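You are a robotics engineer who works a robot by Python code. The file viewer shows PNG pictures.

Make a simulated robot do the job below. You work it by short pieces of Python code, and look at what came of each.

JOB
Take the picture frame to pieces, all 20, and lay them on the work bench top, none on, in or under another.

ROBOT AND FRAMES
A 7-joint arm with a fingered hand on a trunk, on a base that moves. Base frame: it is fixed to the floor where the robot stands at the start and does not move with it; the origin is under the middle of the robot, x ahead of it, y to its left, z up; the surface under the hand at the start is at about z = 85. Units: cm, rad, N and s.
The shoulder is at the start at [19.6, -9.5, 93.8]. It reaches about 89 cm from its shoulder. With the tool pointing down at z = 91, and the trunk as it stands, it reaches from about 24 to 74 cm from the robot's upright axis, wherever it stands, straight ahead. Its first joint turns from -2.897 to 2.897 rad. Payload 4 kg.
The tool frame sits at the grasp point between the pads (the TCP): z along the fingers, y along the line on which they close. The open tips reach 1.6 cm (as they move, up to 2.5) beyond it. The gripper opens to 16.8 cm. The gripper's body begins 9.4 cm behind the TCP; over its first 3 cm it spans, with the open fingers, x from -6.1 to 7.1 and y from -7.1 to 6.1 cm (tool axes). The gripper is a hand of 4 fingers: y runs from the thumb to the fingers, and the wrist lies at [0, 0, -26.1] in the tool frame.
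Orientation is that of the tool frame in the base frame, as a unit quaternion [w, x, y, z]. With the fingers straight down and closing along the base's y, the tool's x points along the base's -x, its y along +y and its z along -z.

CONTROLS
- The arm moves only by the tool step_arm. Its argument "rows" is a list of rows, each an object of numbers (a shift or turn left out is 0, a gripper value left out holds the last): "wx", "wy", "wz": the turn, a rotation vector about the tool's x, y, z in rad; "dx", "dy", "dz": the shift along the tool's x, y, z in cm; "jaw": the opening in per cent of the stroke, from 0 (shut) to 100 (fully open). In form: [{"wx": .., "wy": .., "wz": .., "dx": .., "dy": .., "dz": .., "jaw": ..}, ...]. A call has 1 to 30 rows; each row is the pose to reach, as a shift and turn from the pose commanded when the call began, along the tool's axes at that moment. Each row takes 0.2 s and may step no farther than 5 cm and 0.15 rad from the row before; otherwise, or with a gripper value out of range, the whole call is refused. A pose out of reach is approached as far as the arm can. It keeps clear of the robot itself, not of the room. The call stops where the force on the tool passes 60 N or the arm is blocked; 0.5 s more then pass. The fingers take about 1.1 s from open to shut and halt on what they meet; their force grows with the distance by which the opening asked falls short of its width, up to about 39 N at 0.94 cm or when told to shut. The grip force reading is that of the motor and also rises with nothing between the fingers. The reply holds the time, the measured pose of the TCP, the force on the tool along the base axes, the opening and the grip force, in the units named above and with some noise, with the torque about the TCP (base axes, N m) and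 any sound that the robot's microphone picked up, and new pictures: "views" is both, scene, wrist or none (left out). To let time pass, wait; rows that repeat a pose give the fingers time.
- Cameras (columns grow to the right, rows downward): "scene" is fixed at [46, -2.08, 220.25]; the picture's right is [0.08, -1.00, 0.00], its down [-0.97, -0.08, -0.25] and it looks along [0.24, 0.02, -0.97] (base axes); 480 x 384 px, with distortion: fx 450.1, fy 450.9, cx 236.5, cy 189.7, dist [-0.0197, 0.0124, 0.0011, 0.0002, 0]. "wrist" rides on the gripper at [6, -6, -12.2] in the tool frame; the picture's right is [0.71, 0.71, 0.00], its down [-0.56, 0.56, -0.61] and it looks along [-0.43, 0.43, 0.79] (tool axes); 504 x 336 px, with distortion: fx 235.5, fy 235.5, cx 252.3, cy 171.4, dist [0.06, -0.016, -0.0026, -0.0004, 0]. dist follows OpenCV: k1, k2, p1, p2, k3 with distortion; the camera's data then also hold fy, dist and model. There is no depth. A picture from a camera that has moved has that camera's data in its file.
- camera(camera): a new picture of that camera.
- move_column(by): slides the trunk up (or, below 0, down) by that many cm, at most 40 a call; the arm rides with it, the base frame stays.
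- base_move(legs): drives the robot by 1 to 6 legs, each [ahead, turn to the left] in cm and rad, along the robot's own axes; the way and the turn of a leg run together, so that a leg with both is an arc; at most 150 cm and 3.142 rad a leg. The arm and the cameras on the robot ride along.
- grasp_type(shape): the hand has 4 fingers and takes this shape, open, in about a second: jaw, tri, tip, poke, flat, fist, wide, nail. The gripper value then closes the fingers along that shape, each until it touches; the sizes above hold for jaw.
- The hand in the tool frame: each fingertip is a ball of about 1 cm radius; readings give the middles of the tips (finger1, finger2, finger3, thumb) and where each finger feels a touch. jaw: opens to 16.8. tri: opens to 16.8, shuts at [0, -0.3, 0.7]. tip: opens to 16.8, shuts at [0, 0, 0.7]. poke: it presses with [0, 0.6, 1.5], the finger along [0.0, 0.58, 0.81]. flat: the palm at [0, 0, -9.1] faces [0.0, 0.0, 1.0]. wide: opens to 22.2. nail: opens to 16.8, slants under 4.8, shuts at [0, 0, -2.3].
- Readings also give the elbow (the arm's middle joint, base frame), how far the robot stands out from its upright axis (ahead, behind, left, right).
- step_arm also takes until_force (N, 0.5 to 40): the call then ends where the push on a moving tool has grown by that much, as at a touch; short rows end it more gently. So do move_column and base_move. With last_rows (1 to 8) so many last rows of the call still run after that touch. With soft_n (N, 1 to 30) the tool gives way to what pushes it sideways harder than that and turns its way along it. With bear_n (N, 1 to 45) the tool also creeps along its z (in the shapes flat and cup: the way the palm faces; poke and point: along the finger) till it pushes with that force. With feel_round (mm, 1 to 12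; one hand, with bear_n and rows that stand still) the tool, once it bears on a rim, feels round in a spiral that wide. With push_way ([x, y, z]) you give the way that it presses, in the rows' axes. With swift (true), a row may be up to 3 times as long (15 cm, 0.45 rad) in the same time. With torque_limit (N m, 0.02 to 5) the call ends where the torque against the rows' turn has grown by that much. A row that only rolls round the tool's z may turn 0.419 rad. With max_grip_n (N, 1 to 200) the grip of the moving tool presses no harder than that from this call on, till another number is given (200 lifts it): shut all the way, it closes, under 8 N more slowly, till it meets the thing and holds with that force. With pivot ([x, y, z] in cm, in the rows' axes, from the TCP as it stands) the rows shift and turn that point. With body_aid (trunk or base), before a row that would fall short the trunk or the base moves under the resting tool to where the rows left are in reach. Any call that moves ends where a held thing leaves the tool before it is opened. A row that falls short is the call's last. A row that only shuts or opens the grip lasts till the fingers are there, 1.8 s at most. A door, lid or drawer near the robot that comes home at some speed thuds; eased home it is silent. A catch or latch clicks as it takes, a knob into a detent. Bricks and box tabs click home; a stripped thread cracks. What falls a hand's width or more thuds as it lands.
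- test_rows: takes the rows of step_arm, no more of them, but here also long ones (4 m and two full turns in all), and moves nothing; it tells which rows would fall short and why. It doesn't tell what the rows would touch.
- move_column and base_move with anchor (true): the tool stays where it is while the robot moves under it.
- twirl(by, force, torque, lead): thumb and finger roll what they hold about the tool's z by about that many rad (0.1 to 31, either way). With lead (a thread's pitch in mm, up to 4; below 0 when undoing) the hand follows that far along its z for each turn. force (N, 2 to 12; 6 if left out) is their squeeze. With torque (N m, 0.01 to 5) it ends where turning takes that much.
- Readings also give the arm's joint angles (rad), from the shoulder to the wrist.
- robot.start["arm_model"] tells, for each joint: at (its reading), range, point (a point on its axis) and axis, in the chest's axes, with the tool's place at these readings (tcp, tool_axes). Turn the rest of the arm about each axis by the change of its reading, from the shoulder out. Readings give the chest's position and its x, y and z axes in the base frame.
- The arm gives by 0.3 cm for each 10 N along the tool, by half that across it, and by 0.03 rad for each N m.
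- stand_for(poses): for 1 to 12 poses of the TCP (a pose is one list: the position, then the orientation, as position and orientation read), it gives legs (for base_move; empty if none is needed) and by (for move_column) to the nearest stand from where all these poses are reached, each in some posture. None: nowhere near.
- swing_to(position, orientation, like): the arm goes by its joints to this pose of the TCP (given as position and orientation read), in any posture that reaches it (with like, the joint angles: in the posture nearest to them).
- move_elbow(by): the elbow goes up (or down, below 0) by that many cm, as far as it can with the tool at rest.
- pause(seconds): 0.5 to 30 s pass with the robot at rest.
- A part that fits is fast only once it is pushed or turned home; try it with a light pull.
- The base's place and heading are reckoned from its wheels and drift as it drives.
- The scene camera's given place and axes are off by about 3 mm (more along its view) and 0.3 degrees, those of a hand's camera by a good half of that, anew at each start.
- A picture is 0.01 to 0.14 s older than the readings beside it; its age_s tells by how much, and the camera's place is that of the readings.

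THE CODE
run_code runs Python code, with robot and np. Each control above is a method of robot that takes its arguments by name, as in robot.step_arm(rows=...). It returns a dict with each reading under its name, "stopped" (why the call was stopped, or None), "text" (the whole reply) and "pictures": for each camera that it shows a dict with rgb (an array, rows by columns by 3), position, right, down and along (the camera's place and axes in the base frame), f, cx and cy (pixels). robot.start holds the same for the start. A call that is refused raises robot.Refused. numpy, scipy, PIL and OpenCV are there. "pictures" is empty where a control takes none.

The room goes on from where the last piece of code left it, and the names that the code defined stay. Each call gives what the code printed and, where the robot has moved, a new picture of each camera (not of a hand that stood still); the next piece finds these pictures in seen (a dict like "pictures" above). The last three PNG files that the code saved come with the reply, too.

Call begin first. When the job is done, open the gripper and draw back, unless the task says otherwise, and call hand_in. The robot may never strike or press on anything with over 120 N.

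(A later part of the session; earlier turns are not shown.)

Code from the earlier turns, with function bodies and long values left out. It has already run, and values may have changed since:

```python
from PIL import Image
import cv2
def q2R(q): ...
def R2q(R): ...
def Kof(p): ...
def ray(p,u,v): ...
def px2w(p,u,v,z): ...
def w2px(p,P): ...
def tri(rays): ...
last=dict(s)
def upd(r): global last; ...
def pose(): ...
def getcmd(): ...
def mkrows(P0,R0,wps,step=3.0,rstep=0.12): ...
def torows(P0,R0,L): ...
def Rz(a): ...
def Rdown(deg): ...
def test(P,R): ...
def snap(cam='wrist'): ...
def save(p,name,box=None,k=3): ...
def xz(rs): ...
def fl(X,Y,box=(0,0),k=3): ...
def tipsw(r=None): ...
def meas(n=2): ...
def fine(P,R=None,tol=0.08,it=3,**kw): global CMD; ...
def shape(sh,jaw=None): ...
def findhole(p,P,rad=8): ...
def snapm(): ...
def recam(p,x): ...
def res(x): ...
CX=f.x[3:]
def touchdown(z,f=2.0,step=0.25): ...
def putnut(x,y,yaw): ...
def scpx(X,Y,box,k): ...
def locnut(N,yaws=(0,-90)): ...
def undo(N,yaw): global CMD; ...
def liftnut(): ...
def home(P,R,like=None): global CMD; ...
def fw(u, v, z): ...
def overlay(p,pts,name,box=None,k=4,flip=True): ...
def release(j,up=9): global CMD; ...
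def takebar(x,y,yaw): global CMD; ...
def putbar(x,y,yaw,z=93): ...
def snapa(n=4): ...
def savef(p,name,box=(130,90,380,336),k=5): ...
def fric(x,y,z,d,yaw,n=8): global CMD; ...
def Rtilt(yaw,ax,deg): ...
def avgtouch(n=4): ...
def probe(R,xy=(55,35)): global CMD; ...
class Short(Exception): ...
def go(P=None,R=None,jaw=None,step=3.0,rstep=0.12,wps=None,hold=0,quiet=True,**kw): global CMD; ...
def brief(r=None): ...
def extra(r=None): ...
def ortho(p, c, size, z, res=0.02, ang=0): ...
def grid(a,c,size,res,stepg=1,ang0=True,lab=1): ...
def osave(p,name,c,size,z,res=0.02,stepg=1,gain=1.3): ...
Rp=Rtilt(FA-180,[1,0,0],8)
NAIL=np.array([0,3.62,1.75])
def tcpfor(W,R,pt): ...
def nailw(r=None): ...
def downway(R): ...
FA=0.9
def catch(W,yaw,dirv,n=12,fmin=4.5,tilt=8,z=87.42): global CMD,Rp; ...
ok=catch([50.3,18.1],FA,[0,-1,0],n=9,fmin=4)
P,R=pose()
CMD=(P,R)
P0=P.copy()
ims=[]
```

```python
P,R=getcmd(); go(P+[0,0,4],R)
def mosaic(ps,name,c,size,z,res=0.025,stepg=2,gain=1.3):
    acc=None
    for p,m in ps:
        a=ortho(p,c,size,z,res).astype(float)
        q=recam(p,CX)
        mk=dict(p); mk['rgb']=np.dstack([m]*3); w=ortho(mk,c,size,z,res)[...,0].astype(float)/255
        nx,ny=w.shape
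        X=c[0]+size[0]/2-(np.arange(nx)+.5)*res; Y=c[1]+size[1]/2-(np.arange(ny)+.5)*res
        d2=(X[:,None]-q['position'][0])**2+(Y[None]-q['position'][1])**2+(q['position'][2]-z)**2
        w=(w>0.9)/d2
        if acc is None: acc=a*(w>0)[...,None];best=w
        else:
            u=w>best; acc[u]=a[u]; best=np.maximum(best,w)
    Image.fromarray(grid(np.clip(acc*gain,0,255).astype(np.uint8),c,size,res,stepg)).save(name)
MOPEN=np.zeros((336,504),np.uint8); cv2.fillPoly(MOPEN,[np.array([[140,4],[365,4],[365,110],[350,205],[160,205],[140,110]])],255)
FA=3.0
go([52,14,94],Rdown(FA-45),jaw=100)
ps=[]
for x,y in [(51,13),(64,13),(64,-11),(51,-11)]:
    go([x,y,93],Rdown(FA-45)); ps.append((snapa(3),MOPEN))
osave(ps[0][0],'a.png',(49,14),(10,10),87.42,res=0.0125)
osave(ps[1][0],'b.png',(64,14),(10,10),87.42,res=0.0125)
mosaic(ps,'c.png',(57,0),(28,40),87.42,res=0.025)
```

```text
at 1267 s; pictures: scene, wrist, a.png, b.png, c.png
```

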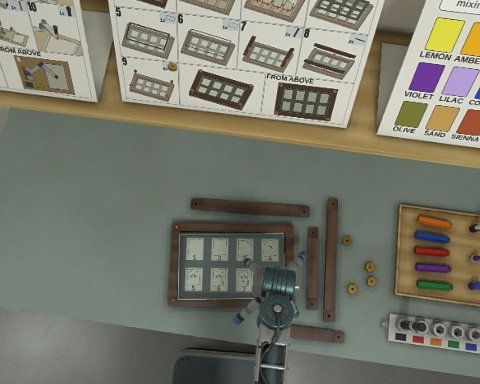

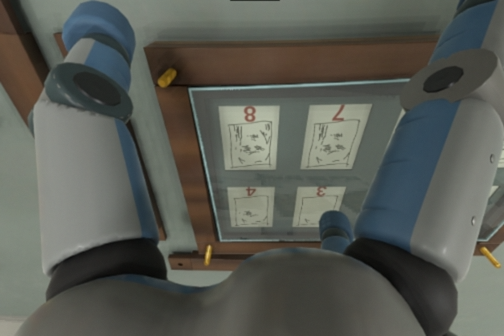

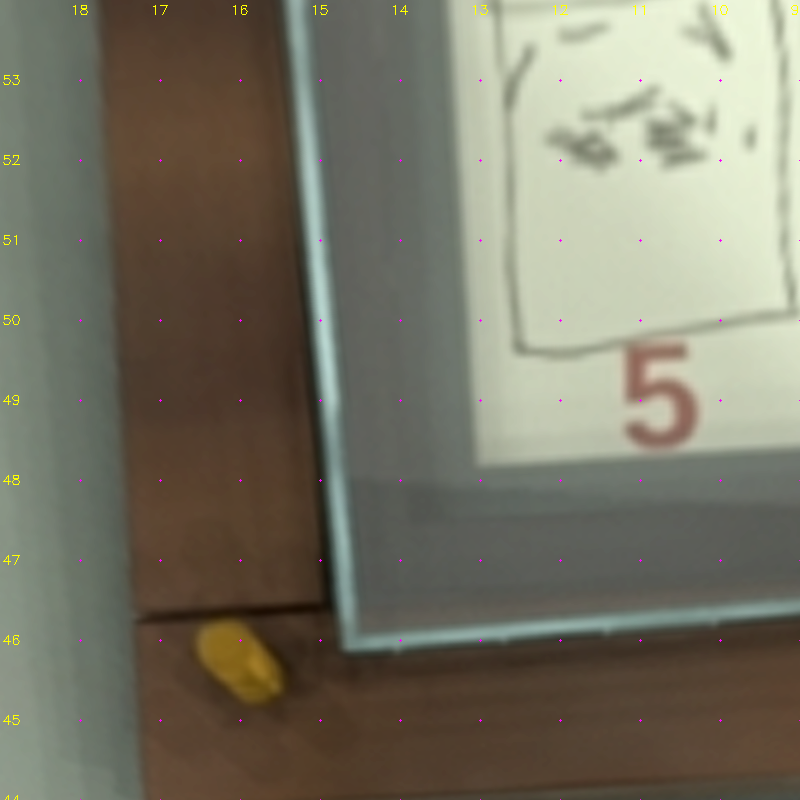

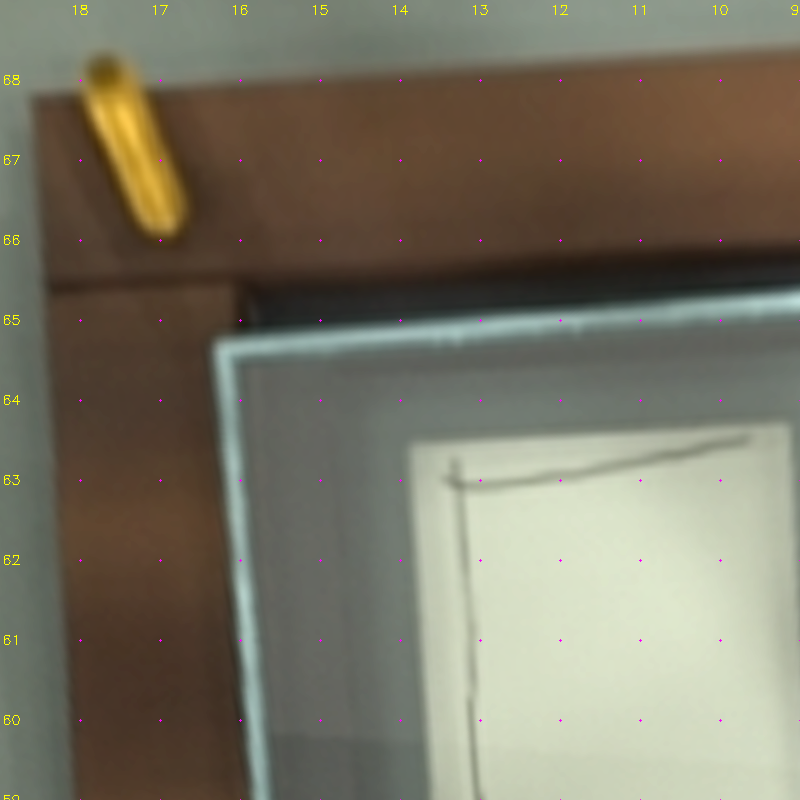

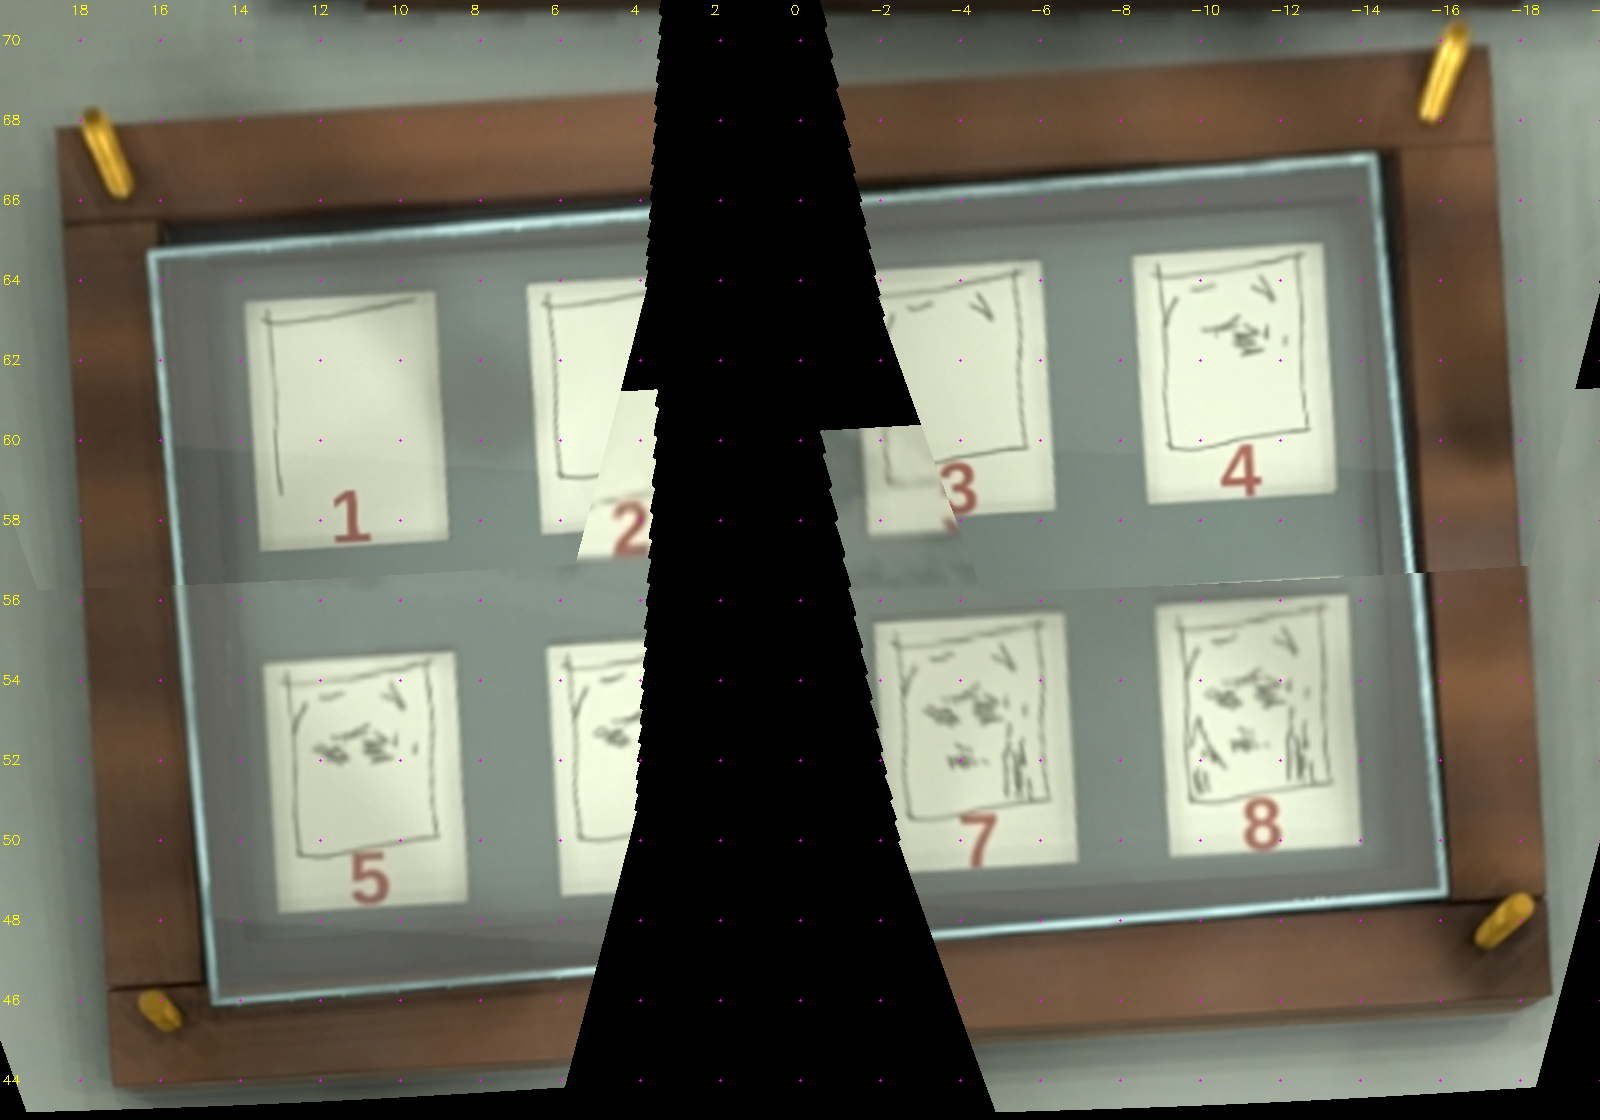

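```python
go([57,-10,96],Rdown(5-180),rstep=0.14)
dv=np.array([-np.sin(np.radians(3.5)),np.cos(np.radians(3.5)),0])
ok=catch([55.8,-16.2],5-180,dv,n=8,fmin=4); print(ok)
p=snapa(2); osave(p,'a.png',(56,-12),(22,12),87.42,res=0.02)
```

```text
[ 55.82 -16.45  87.53] {'touch': [None, [-0.08, 3.73, 1.83], None, None]}
[ 55.8  -16.44  87.5 ] {'mean force': [0.09, -0.82, 1.77], 'touch': [None, [-0.12, 3.56, 1.85], None, None]}
[ 55.85 -16.29  87.49] {'mean force': [0.19, -1.42, 2.49], 'touch': [None, [-0.04, 3.57, 1.85], None, None]} [-0.06, 3.49, 0.67]
[ 55.77 -16.03  87.54] {'mean force': [0.28, -0.53, 2.5], 'touch': [None, [-0.06, 3.62, 1.69], None, None]} [0.01, 3.57, 0.58]
[ 55.8  -15.67  87.58] {'mean force': [0.23, 0.63, 0.48], 'touch': [None, [-0.58, 3.75, 1.78], None, None]} [0.0, 3.38, 0.71]
[ 55.72 -15.44  87.39] {'mean force': [0.32, -1.21, 2.61], 'touch': [None, [-0.07, 3.53, 1.5], None, None]} [0.0, 3.53, 0.66]
[ 55.75 -15.39  87.4 ] {'mean force': [0.03, -0.74, 1.97], 'touch': [None, [0.0, 3.6, 1.62], None, None]} [0.0, 3.53, 0.66]
[ 55.85 -15.24  87.27] {'mean force': [0.18, -0.77, 1.9], 'touch': [None, [0.15, 3.51, 1.55], None, None]} [-0.01, 3.39, 0.72]
[ 55.68 -14.99  87.46] {'mean force': [0.14, -1.71, 3.35], 'touch': [None, [0.09, 3.71, 1.8], None, None]} [-0.03, 3.6, 0.68]
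[ 55.82 -14.77  87.13] {'mean force': [0.2, -0.63, 1.2], 'touch': [None, [0.04, 3.42, 1.47], None, None]} [-0.05, 3.39, 0.6]
False
at 1293 s; pictures: scene, wrist, a.png
```

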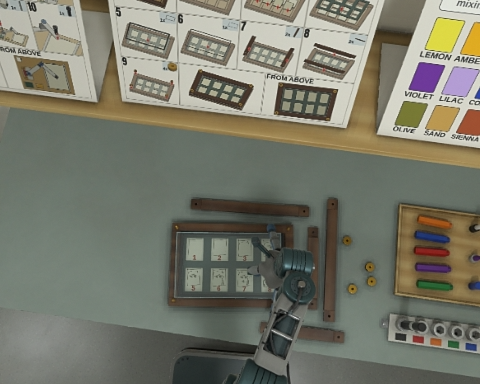

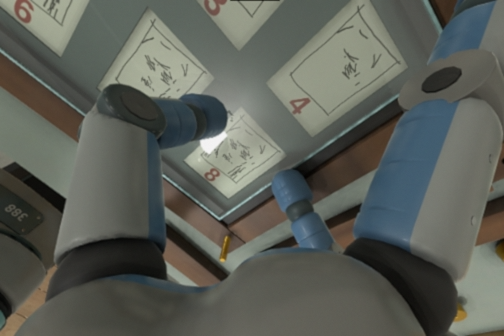

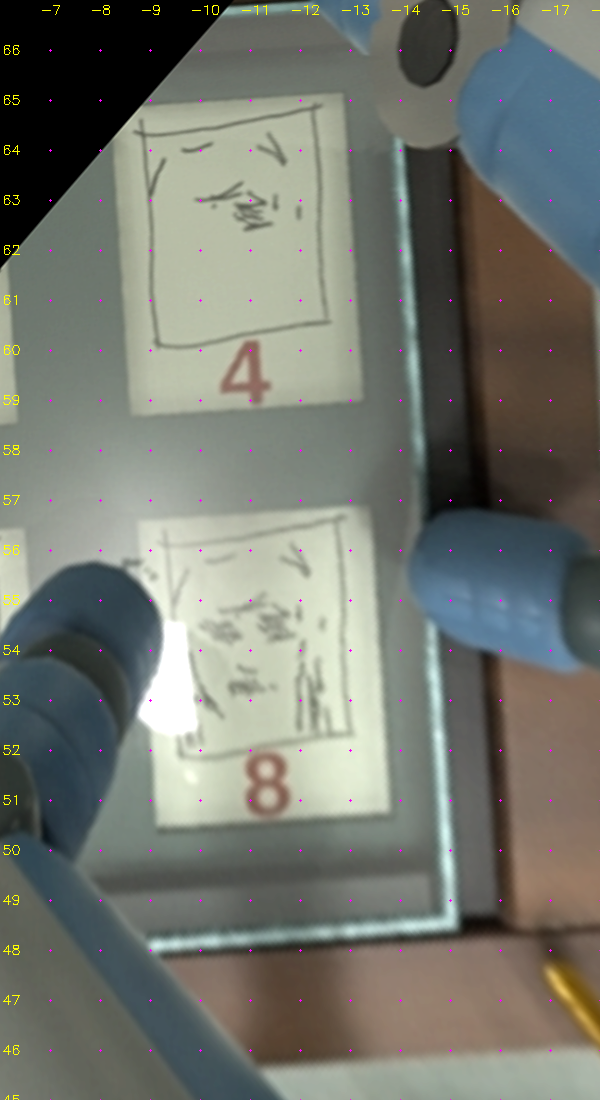

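```python
P,R=meas(); CMD=(P,R); print(nailw())
P=P.copy(); P[2]+=87.15-(P+R@NAIL)[2]
for k in (1,2,3):
    r=go(P+dv*k,Rp,step=0.15,hold=2,until_force=5); print(nailw(),extra())
    if r['stopped']: break
save(snap('scene'),'b.png',box=(120,200,330,320),k=7)
```

```text
[ 55.69 -14.74  87.34]
[ 55.83 -14.03  87.31] {'mean force': [0.39, -1.59, 4.33], 'touch': [None, [0.12, 3.64, 1.57], None, None]}
[ 55.54 -12.93  87.24] {'mean force': [0.41, -2.06, 5.07], 'touch': [None, [0.29, 3.53, 1.6], None, None]}
[ 55.39 -11.89  87.32] {'mean force': [0.26, -2.39, 4.97], 'touch': [None, [0.22, 3.61, 1.64], None, None]}
at 1300 s; pictures: scene, wrist, b.png
```

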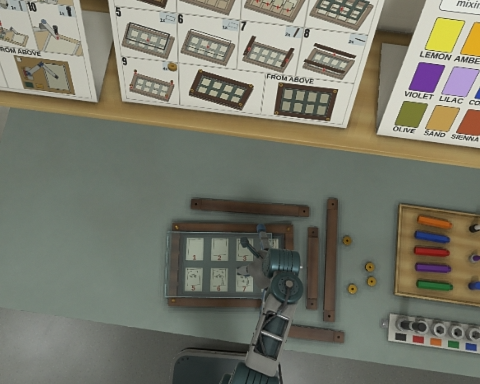

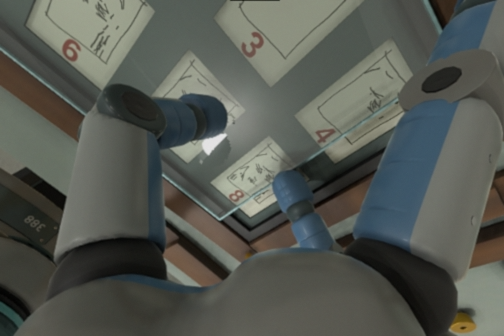

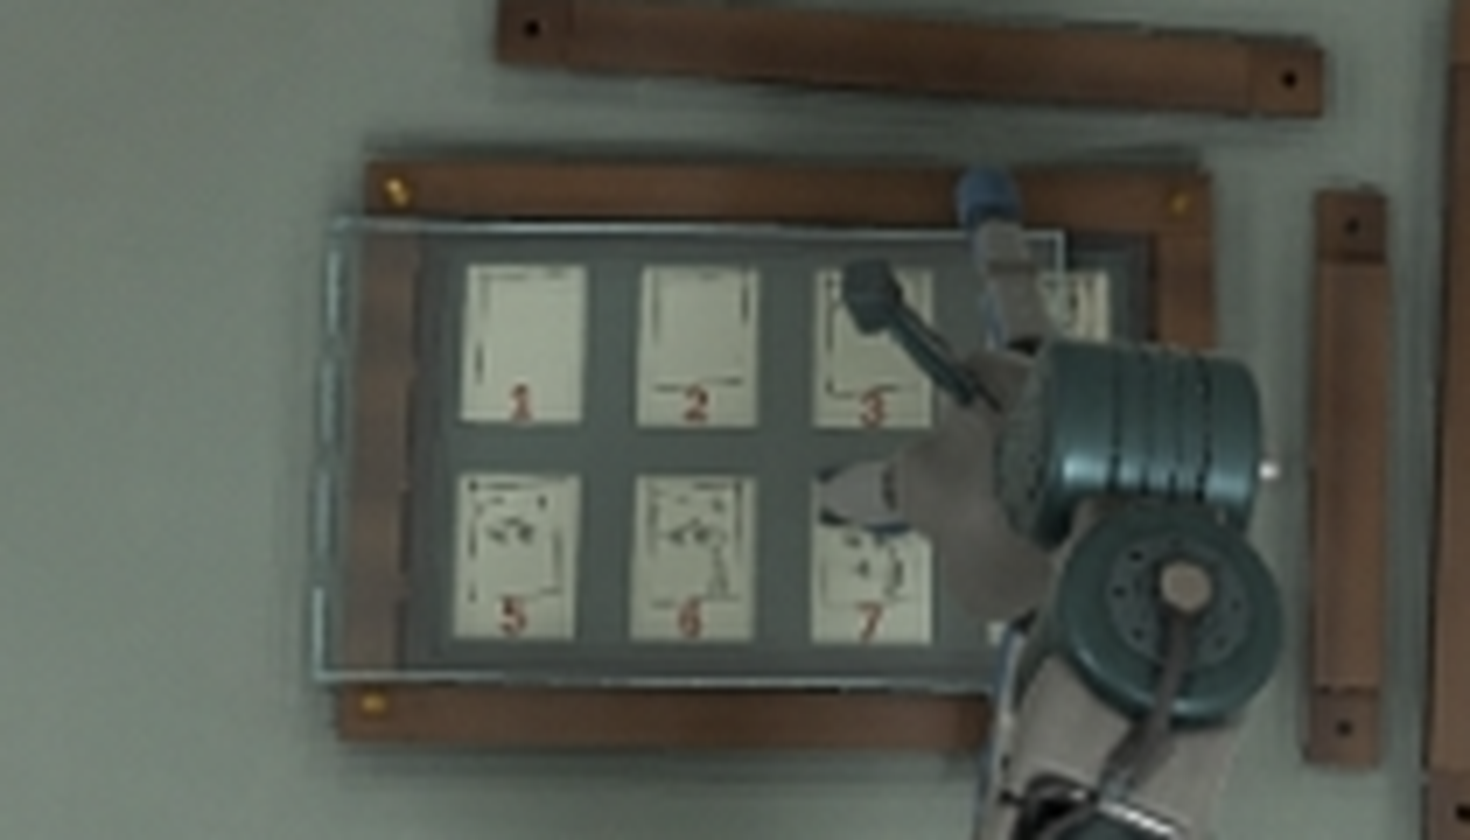

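```python
for k in range(4):
    P,R=pose(); CMD=(P,R)
    W=nailw(); tgt_y=min(W[1]+4.2,4.2); tgt=np.array([56.3-0.061*(tgt_y+15.3)+0.3,tgt_y,W[2]])
    d=tgt-W; d[0]=np.clip(d[0],-0.25,0.25)
    r=go(P+d,Rp,step=0.2,hold=2,bear_n=3,push_way=downway(Rp)); print(nailw(),extra())
    if r['stopped'] or abs(r['mean force'][1])>5: break
save(snap('scene'),'b.png',box=(90,200,330,320),k=6)
```

```text
[55.7  -7.66 87.08] {'mean force': [0.11, -0.91, 1.94], 'touch': [None, [0.08, 3.47, 1.62], None, None]}
[55.86 -3.41 87.26] {'mean force': [-1.53, -2.82, 3.28], 'touch': [None, [0.17, 3.48, 1.56], None, None]}
[55.63  0.78 87.22] {'mean force': [-0.19, -1.07, 1.28], 'touch': [None, [0.24, 3.47, 1.59], None, None]}
[55.44  4.2  87.35] {'mean force': [0.44, -1.61, 3.38], 'touch': [None, [0.12, 3.59, 1.59], None, None]}
at 1321 s; pictures: scene, wrist, b.png
```

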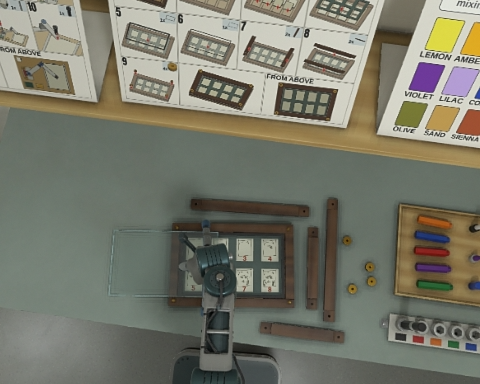

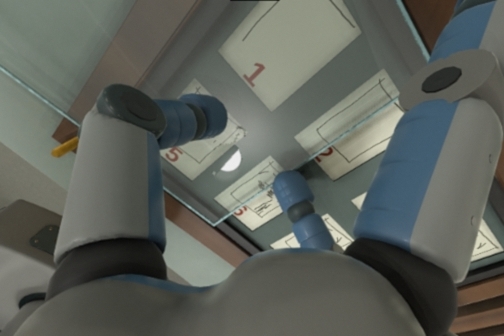

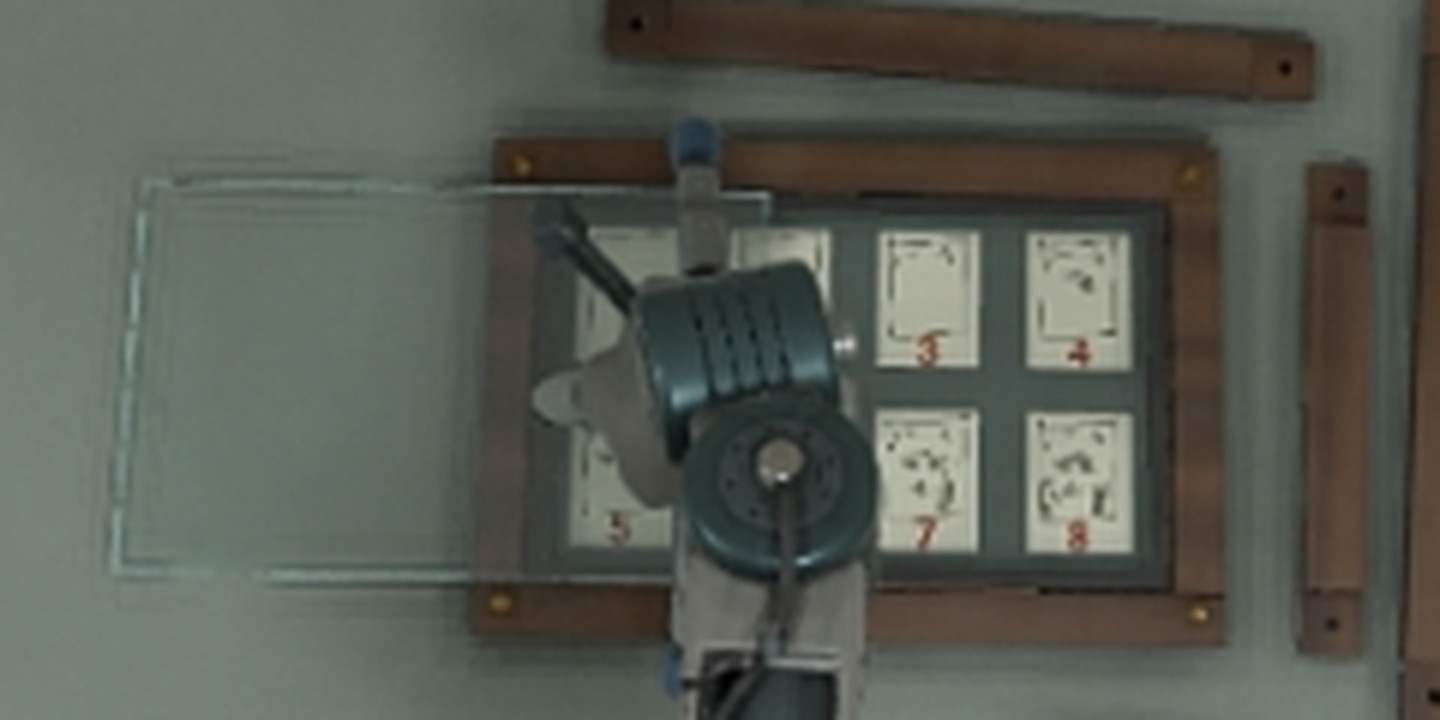

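```python
P,R=meas(); CMD=(P,R); W=P+R@NAIL; print(W)
def pathpt(y,off=-0.15):
    s_=17.85-y
    return np.array([W[0]-0.061*(y-W[1]),y,87.45+s_*2.45/(30.9-s_)+off])
r=go(tcpfor(pathpt(W[1]+0.6),Rp,NAIL),Rp,step=0.1,hold=2); print(nailw(),extra())
for y in (8,11,14):
    r=go(tcpfor(pathpt(y),Rp,NAIL),Rp,step=0.2,hold=2); print(nailw(),extra())
save(snap('scene'),'b.png',box=(60,200,300,320),k=6)
```

```text
[55.47  4.25 87.34]
[55.39  4.84 88.83] {'mean force': [-0.01, -0.19, 0.38], 'touch': [None, [0.19, 3.61, 1.68], None, None]}
[55.18  7.95 88.28] {'mean force': [0.23, -0.86, 0.65], 'touch': [None, [0.25, 3.64, 1.71], None, None]}
[54.96 11.   87.71] {'mean force': [-0.02, -0.71, 2.06], 'touch': [None, [0.15, 3.51, 1.6], None, None]}
[54.79 13.91 87.55] {'mean force': [0.02, -1.98, 3.92], 'touch': [None, [0.21, 3.6, 1.62], None, None]}
at 1339 s; pictures: scene, wrist, b.png
```

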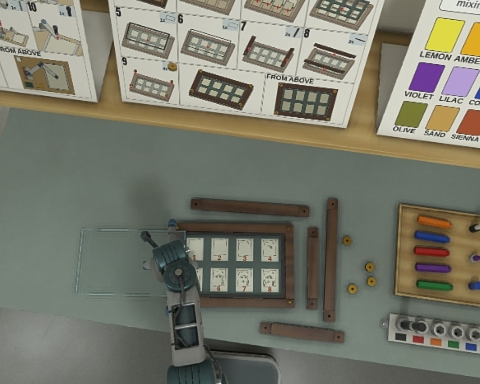

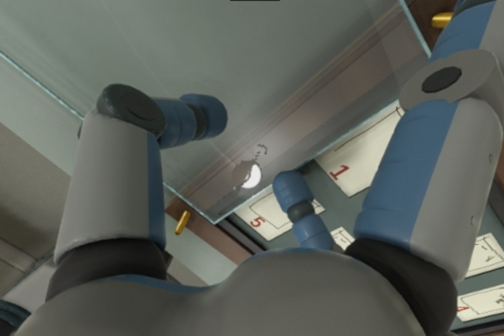

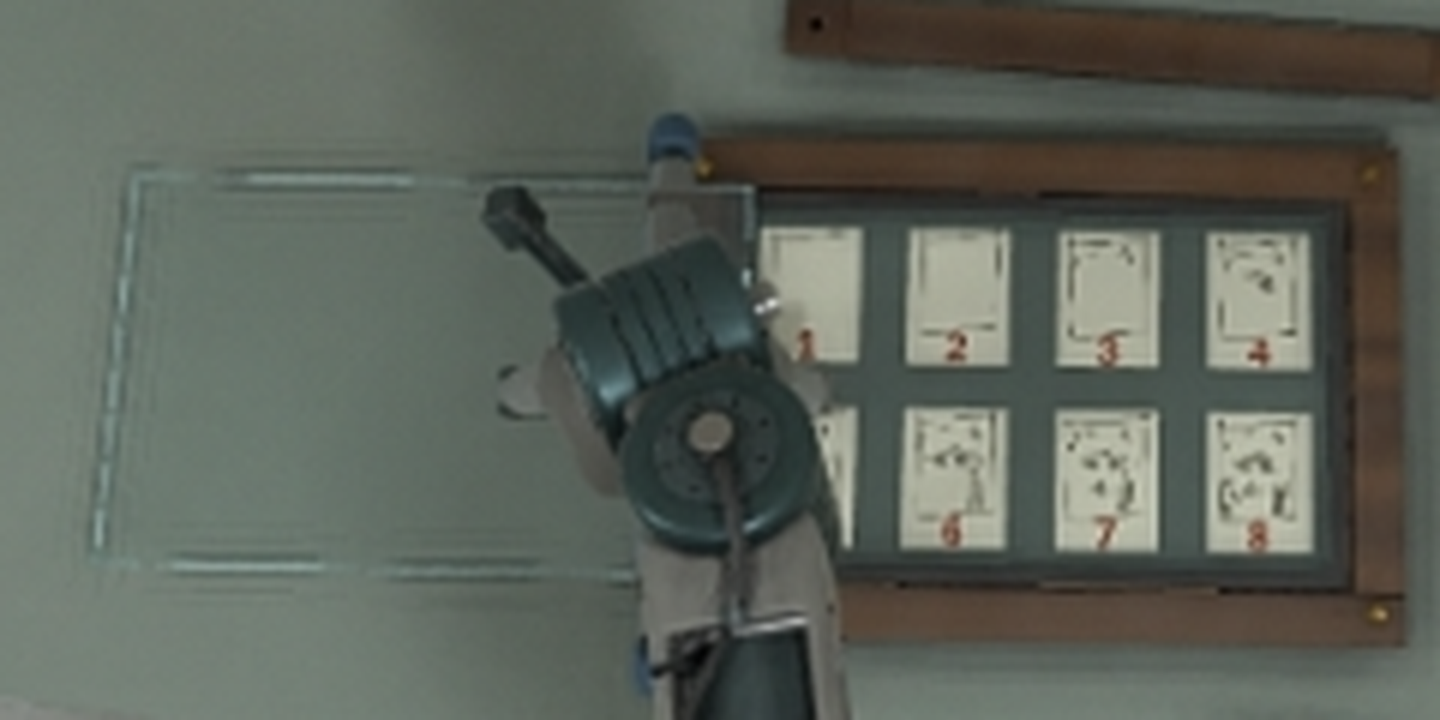

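```python
for y,off in ((14.3,0.08),(16,0.08),(17.2,0.1),(18.4,0.15)):
    r=go(tcpfor(pathpt(y,off),Rp,NAIL),Rp,step=0.12,hold=2); print(nailw(),extra())
P,R=getcmd(); go(P+[0,0,5],R)
save(snap('scene'),'b.png',box=(40,200,280,320),k=6)
```

```text
[54.88 14.21 87.85] {'mean force': [-0.02, -1.12, 3.84], 'touch': [None, [0.22, 3.5, 1.59], None, None]}
[54.72 15.9  87.66] {'mean force': [0.09, -1.26, 2.66], 'touch': [None, [0.1, 3.65, 1.64], None, None]}
[54.74 17.12 87.58] {'mean force': [-0.82, -1.17, 3.01], 'touch': [None, [0.05, 3.67, 1.6], None, None]}
[54.37 18.45 87.46] {'mean force': [0.06, 0.27, 0.41]}
at 1350 s; pictures: scene, wrist, b.png
```

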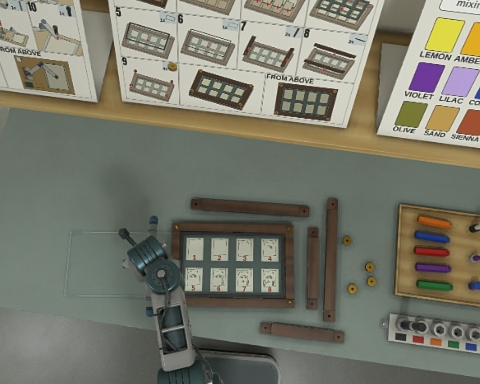

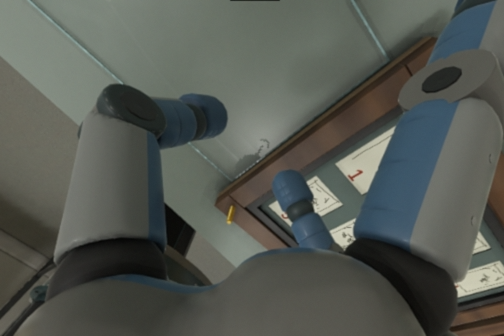

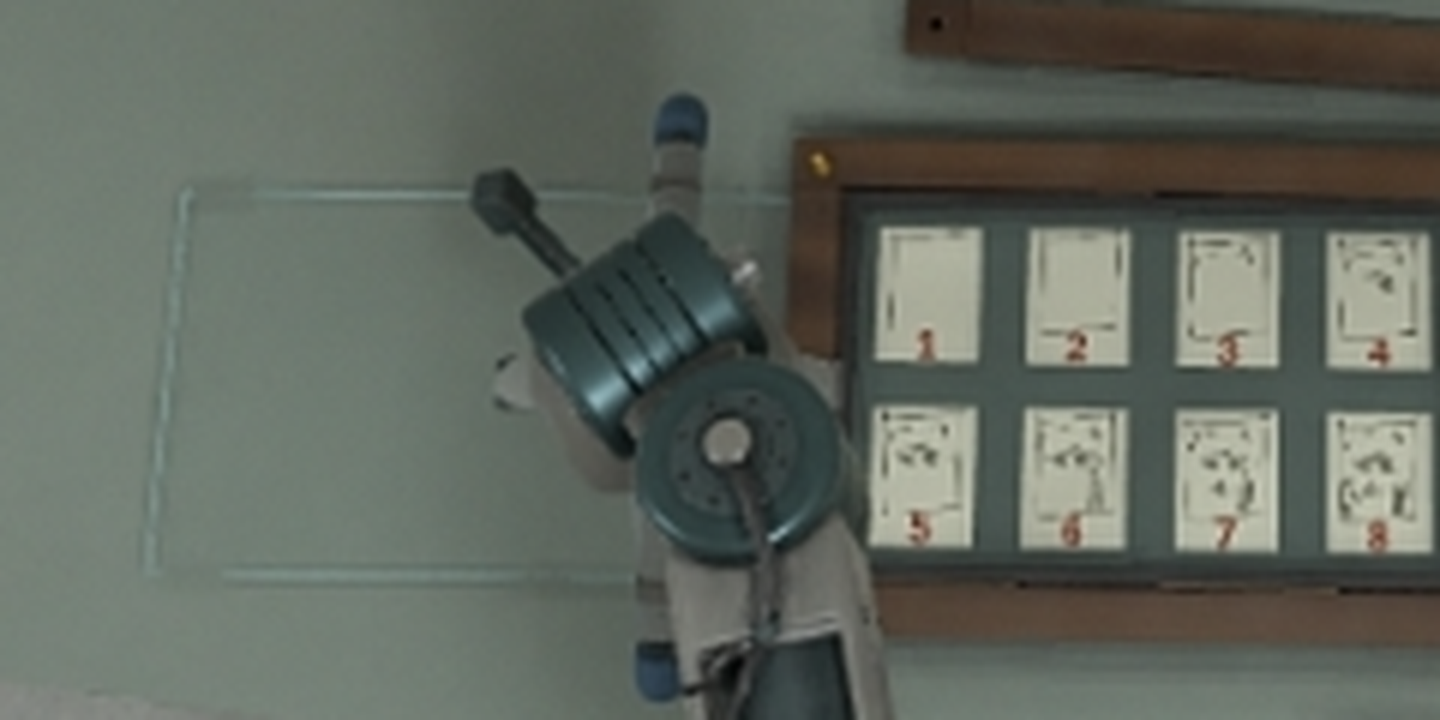

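```python
go([50,25,104],Rdown(-90),rstep=0.14,jaw=100)
go([30,38,108],Rdown(20),rstep=0.14)
go([5,42,110],Rdown(100),rstep=0.14); print(last['joint angles'])
p=snapm(); savef(p,'a.png',box=(0,0,504,336),k=2)
go([0,42,110],Rdown(160),rstep=0.14); print(last['joint angles'])
p=snapm(); savef(p,'b.png',box=(0,0,504,336),k=2)
go([8,42,110],Rdown(45),rstep=0.14)
p=snapm(); savef(p,'c.png',box=(0,0,504,336),k=2)
```

```text
t 1352.3 pos [51.73, 23.57, 100.26] q [-0.03, 0.877, 0.48, -0.003] F [0.0, 0.8, 0.0] w 16.75 g 0.1 stop 
Traceback (most recent call last):
  File "code73", line 2, in <module>
    go([50,25,104],Rdown(-90),rstep=0.14,jaw=100)
    ~~^^^^^^^^^^^^^^^^^^^^^^^^^^^^^^^^^^^^^^^^^^^
  File "code58", line 16, in go
    CMD=None; brief(); raise Short(r[sh[0]])
                       ^^^^^^^^^^^^^^^^^^^^^
Short: row 7 (row 7: the arm can't take that pose from this posture; short by 0.4 cm and 0.035 rad)
at 1352 s; pictures: scene, wrist
```

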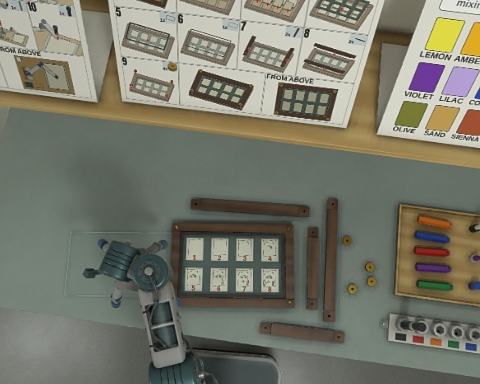

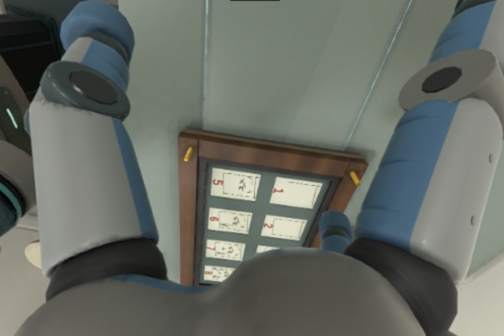

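```python
print(last['joint angles'])
home([45,25,104],Rdown(-90))
go([30,38,108],Rdown(20),rstep=0.14)
go([5,42,110],Rdown(100),rstep=0.14); print(last['joint angles'])
p=snapm(); savef(p,'a.png',box=(0,0,504,336),k=2)
go([0,42,110],Rdown(160),rstep=0.14); print(last['joint angles'])
p=snapm(); savef(p,'b.png',box=(0,0,504,336),k=2); pback=p
go([8,42,110],Rdown(45),rstep=0.14)
p=snapm(); savef(p,'c.png',box=(0,0,504,336),k=2)
```

```text
[-0.361, 0.052, 0.213, 1.412, -0.983, 1.501, 1.861]
home [45.0, 24.99, 103.94] [-0.138, -0.651, -0.003, 1.539, -0.003, 1.606, 0.791] [-47.7, 11.3] None
[-0.742, -1.229, 0.133, 1.161, 0.007, 1.85, -1.353]
[-0.815, -1.285, 0.183, 1.089, -0.01, 1.869, -2.255]
at 1368 s; pictures: scene, wrist, a.png, b.png, c.png
```

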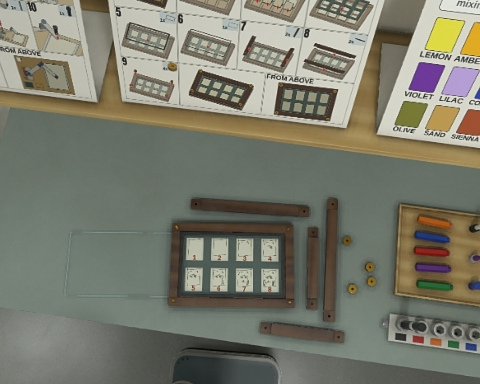

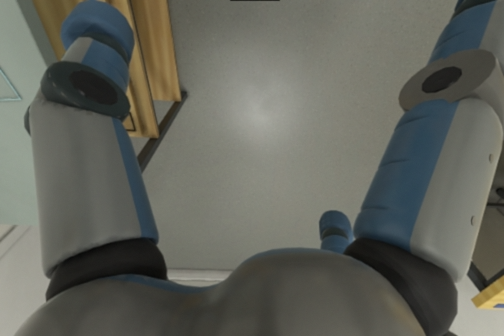

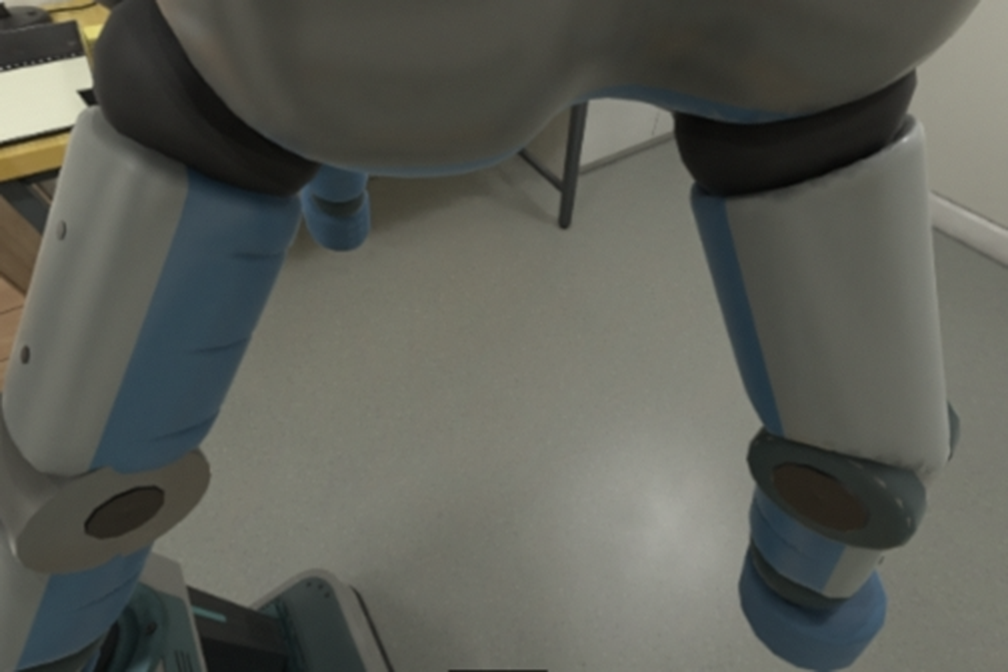

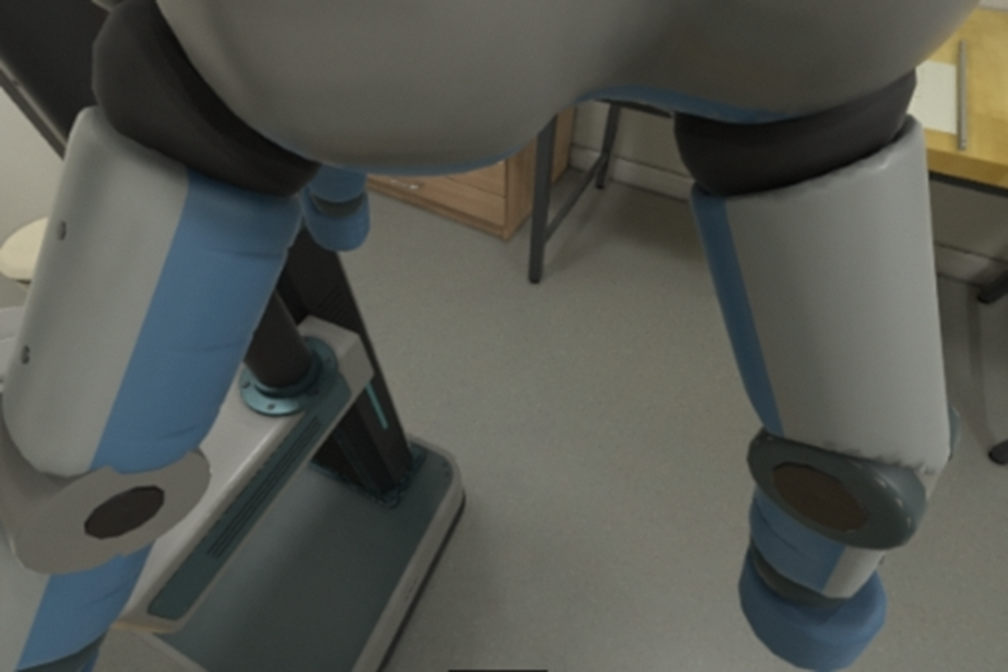

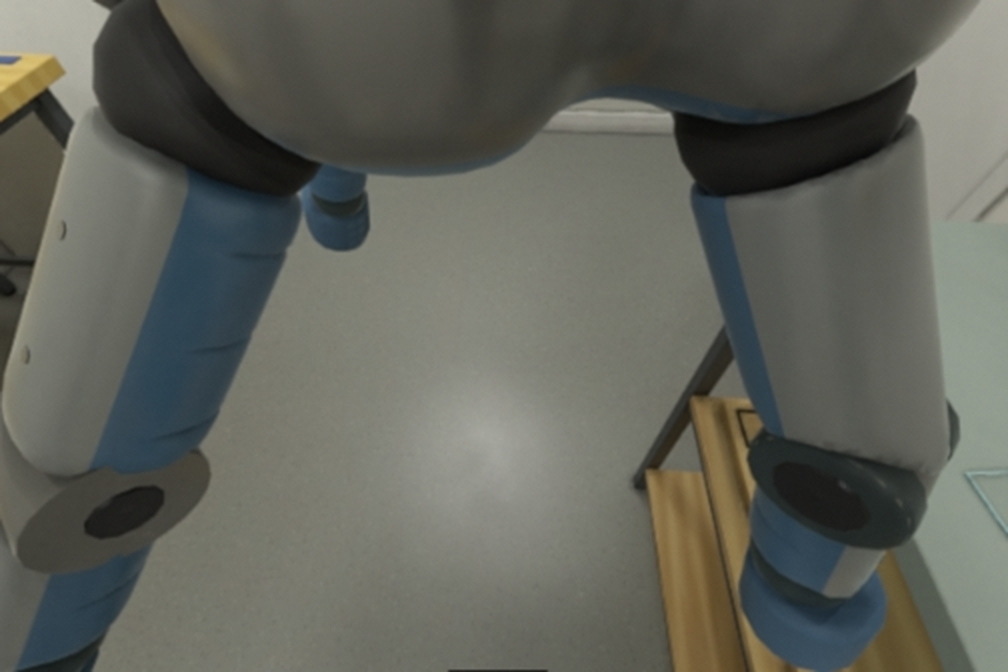

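```python
print(px2w(pback,*fl(535,280,k=2),0),px2w(pback,*fl(1000,190,k=2),72))
go([30,34,110],Rdown(0)); home([42,8,108],Rdown(-45))
r=upd(robot.move_column(by=5)); CMD=None
scA=snap('scene')
r=upd(robot.base_move(legs=[[-8,0],[0,np.pi/2],[25,0]])); print(r['text'])
```

```text
[-103.28    7.26   -0.  ] [-89.78  92.02  72.  ]
home [42.04, 8.05, 107.95] [0.276, -0.834, -0.288, 1.682, 0.031, 1.745, -0.257] [-47.7, 11.3] None
t: 1379.5
position: [-15.46, 67.46, 113.05]
orientation: [0.0, -0.381, 0.924, 0.0]
force: [0.1, -0.4, 0.0]
wrist_torque: [0.07, -0.02, -0.02]
gripper_width: 16.75
grasp_force: 0.0
shape: tip
fingertips: [[12.45, 0.01, -1.26], [-0.03, 9.41, 0.68], [-12.41, -0.01, -1.19], [-0.01, -9.4, 0.6]]
joint angles: [0.284, -0.846, -0.279, 1.669, 0.007, 1.752, -0.232]
elbow: [-1.1, 44.17, 130.33]
trunk travel left (down, up): [-52.6, 6.4]
robot x, y, heading: [-7.7, 25.36, 1.569]
stands out: [52.4, 25.5, 26.7, 26.7]
chest position: [-7.74, 25.34, 104.16]
chest axes: [[0.0051, 1.0, 0.0003], [-1.0, 0.0051, 0.0], [0.0, -0.0003, 1.0]]
at 1380 s; pictures: scene, wrist
```

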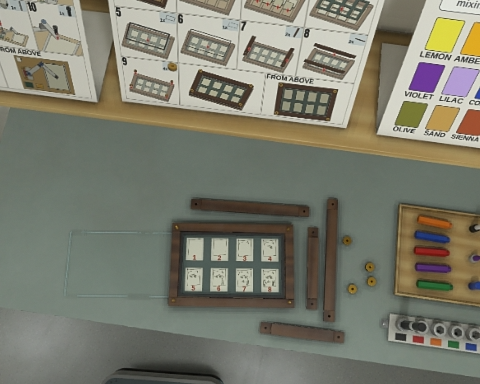

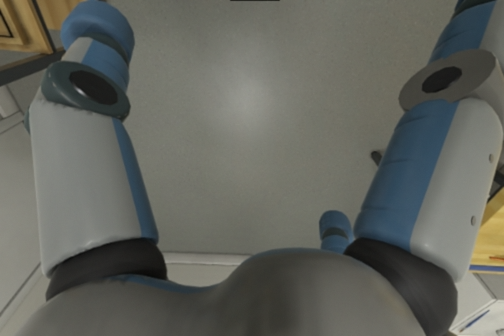

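```python
r=upd(robot.base_move(legs=[[0,-1.569-0.055],[11,0]])); CMD=None; print(r['text'])
save(r['pictures']['scene'],'a.png',k=3)
```

```text
t: 1385.0
position: [46.17, 29.93, 112.98]
orientation: [0.0, 0.412, 0.911, 0.0]
force: [0.5, -0.5, 0.7]
wrist_torque: [0.05, 0.01, -0.01]
gripper_width: 16.75
grasp_force: 0.1
shape: tip
fingertips: [[12.45, 0.01, -1.26], [-0.03, 9.41, 0.68], [-12.41, -0.01, -1.19], [-0.01, -9.4, 0.6]]
joint angles: [0.283, -0.845, -0.279, 1.669, 0.007, 1.752, -0.232]
elbow: [22.15, 16.95, 130.23]
trunk travel left (down, up): [-52.6, 6.4]
robot x, y, heading: [3.58, 24.63, -0.059]
stands out: [52.5, 25.5, 26.7, 26.7]
chest position: [3.84, 24.64, 104.09]
chest axes: [[0.9979, -0.0646, -0.0007], [0.0646, 0.9979, 0.0], [0.0007, 0.0, 1.0]]
at 1385 s; pictures: scene, wrist, a.png
```

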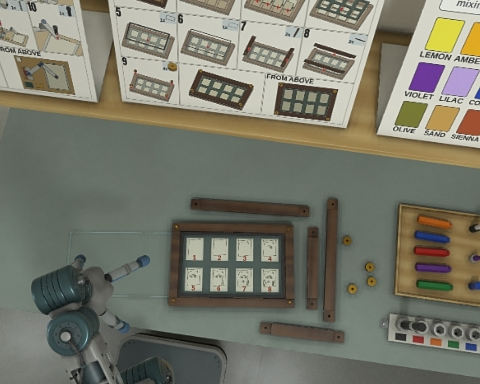

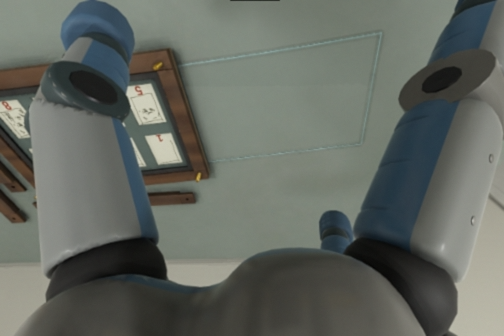

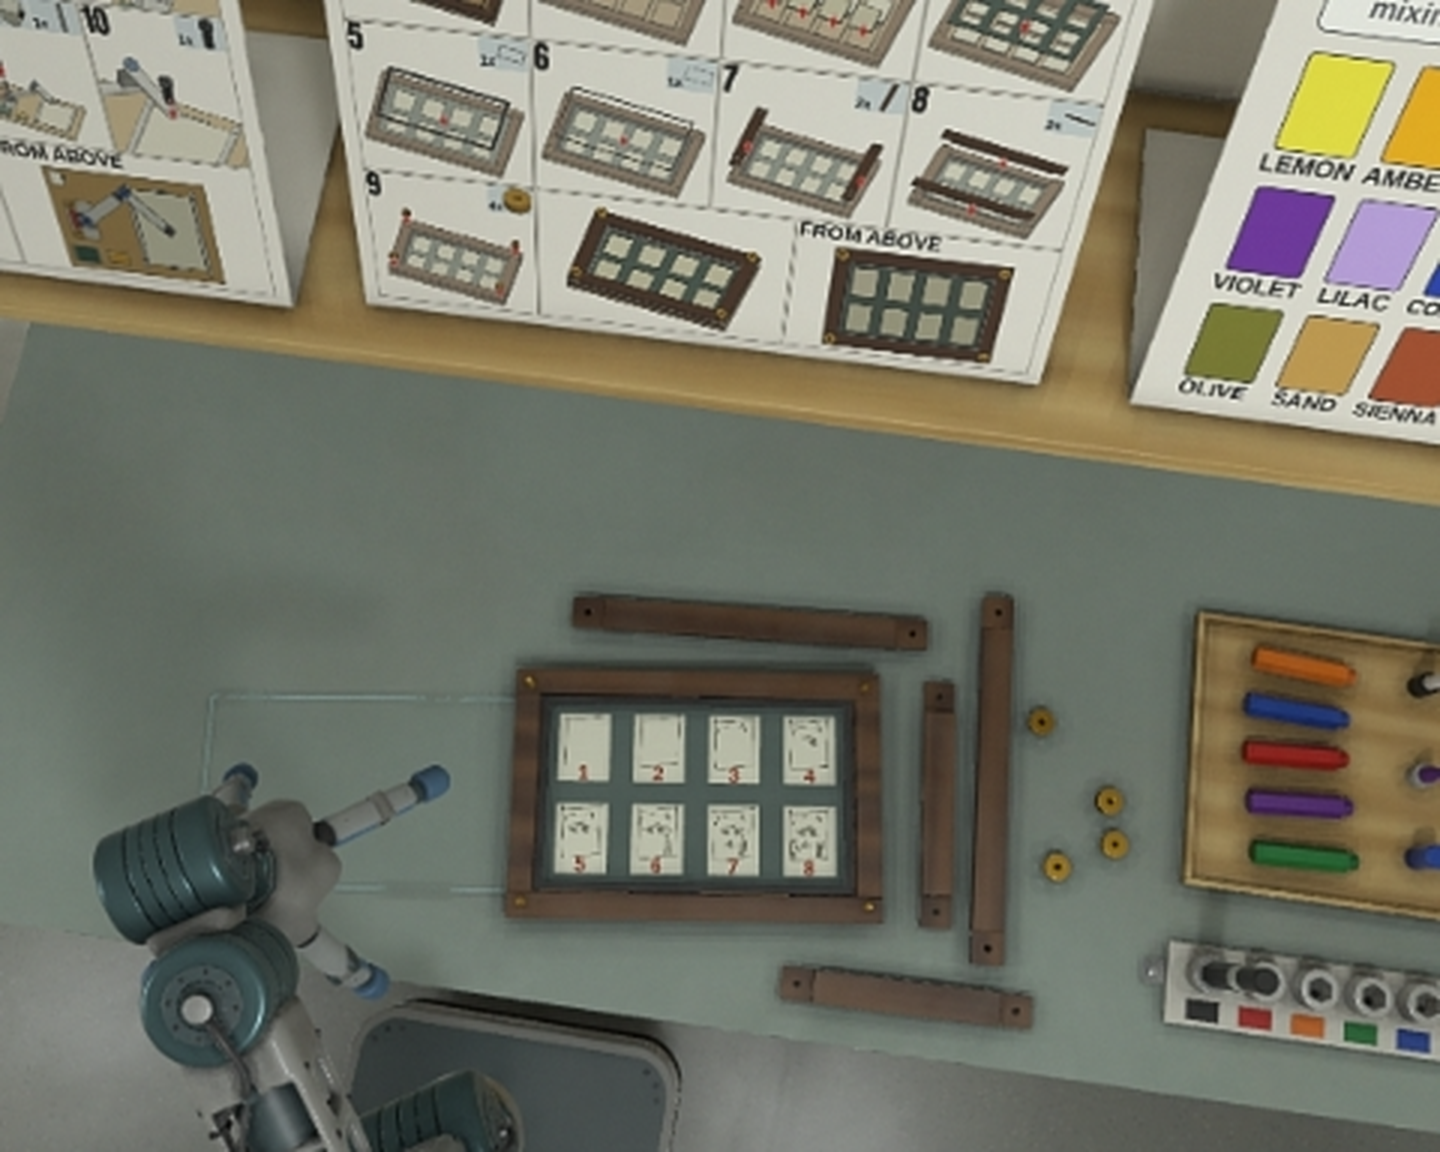

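```python
J1=np.array([9.6,24.3]); HEAD=-0.059
def home(P,R,like=None):
    global CMD
    P=np.array(P,float)
    if like is None:
        az=np.arctan2(P[1]-J1[1],P[0]-J1[0]); yaw=np.arctan2(-R[1,0],-R[0,0])
        j7=-1.4-yaw+az
        if j7<-3: j7+=2*np.pi
        if j7>3: j7-=2*np.pi
        like=[0.45-(az-HEAD),-0.6,0,1.6,0,1.5,float(np.clip(j7,-2.9,2.9))]
    r=upd(robot.swing_to(position=[float(x) for x in P],orientation=R2q(R),like=like)); CMD=None
    print('home',r['position'],r['joint angles'],r['trunk travel left (down, up)'],r['stopped'])
go([50,25,100],Rdown(-45))
ps=[]
for x,y in [(51,13),(51,0),(51,-11),(64,-11),(64,0),(64,13)]:
    go([x,y,93],Rdown(-42)); ps.append((snapa(3),MOPEN))
mosaic(ps,'a.png',(57,0),(28,40),87.0,res=0.025)
savef(ps[-1][0],'b.png',box=(130,130,380,336),k=6)
go([48,36,104],Rdown(-45)); pp=snapa(2); osave(pp,'c.png',(58,34),(40,50),85.2,res=0.05,stepg=5)
```

```text
at 1404 s; pictures: scene, wrist, a.png, b.png, c.png
```

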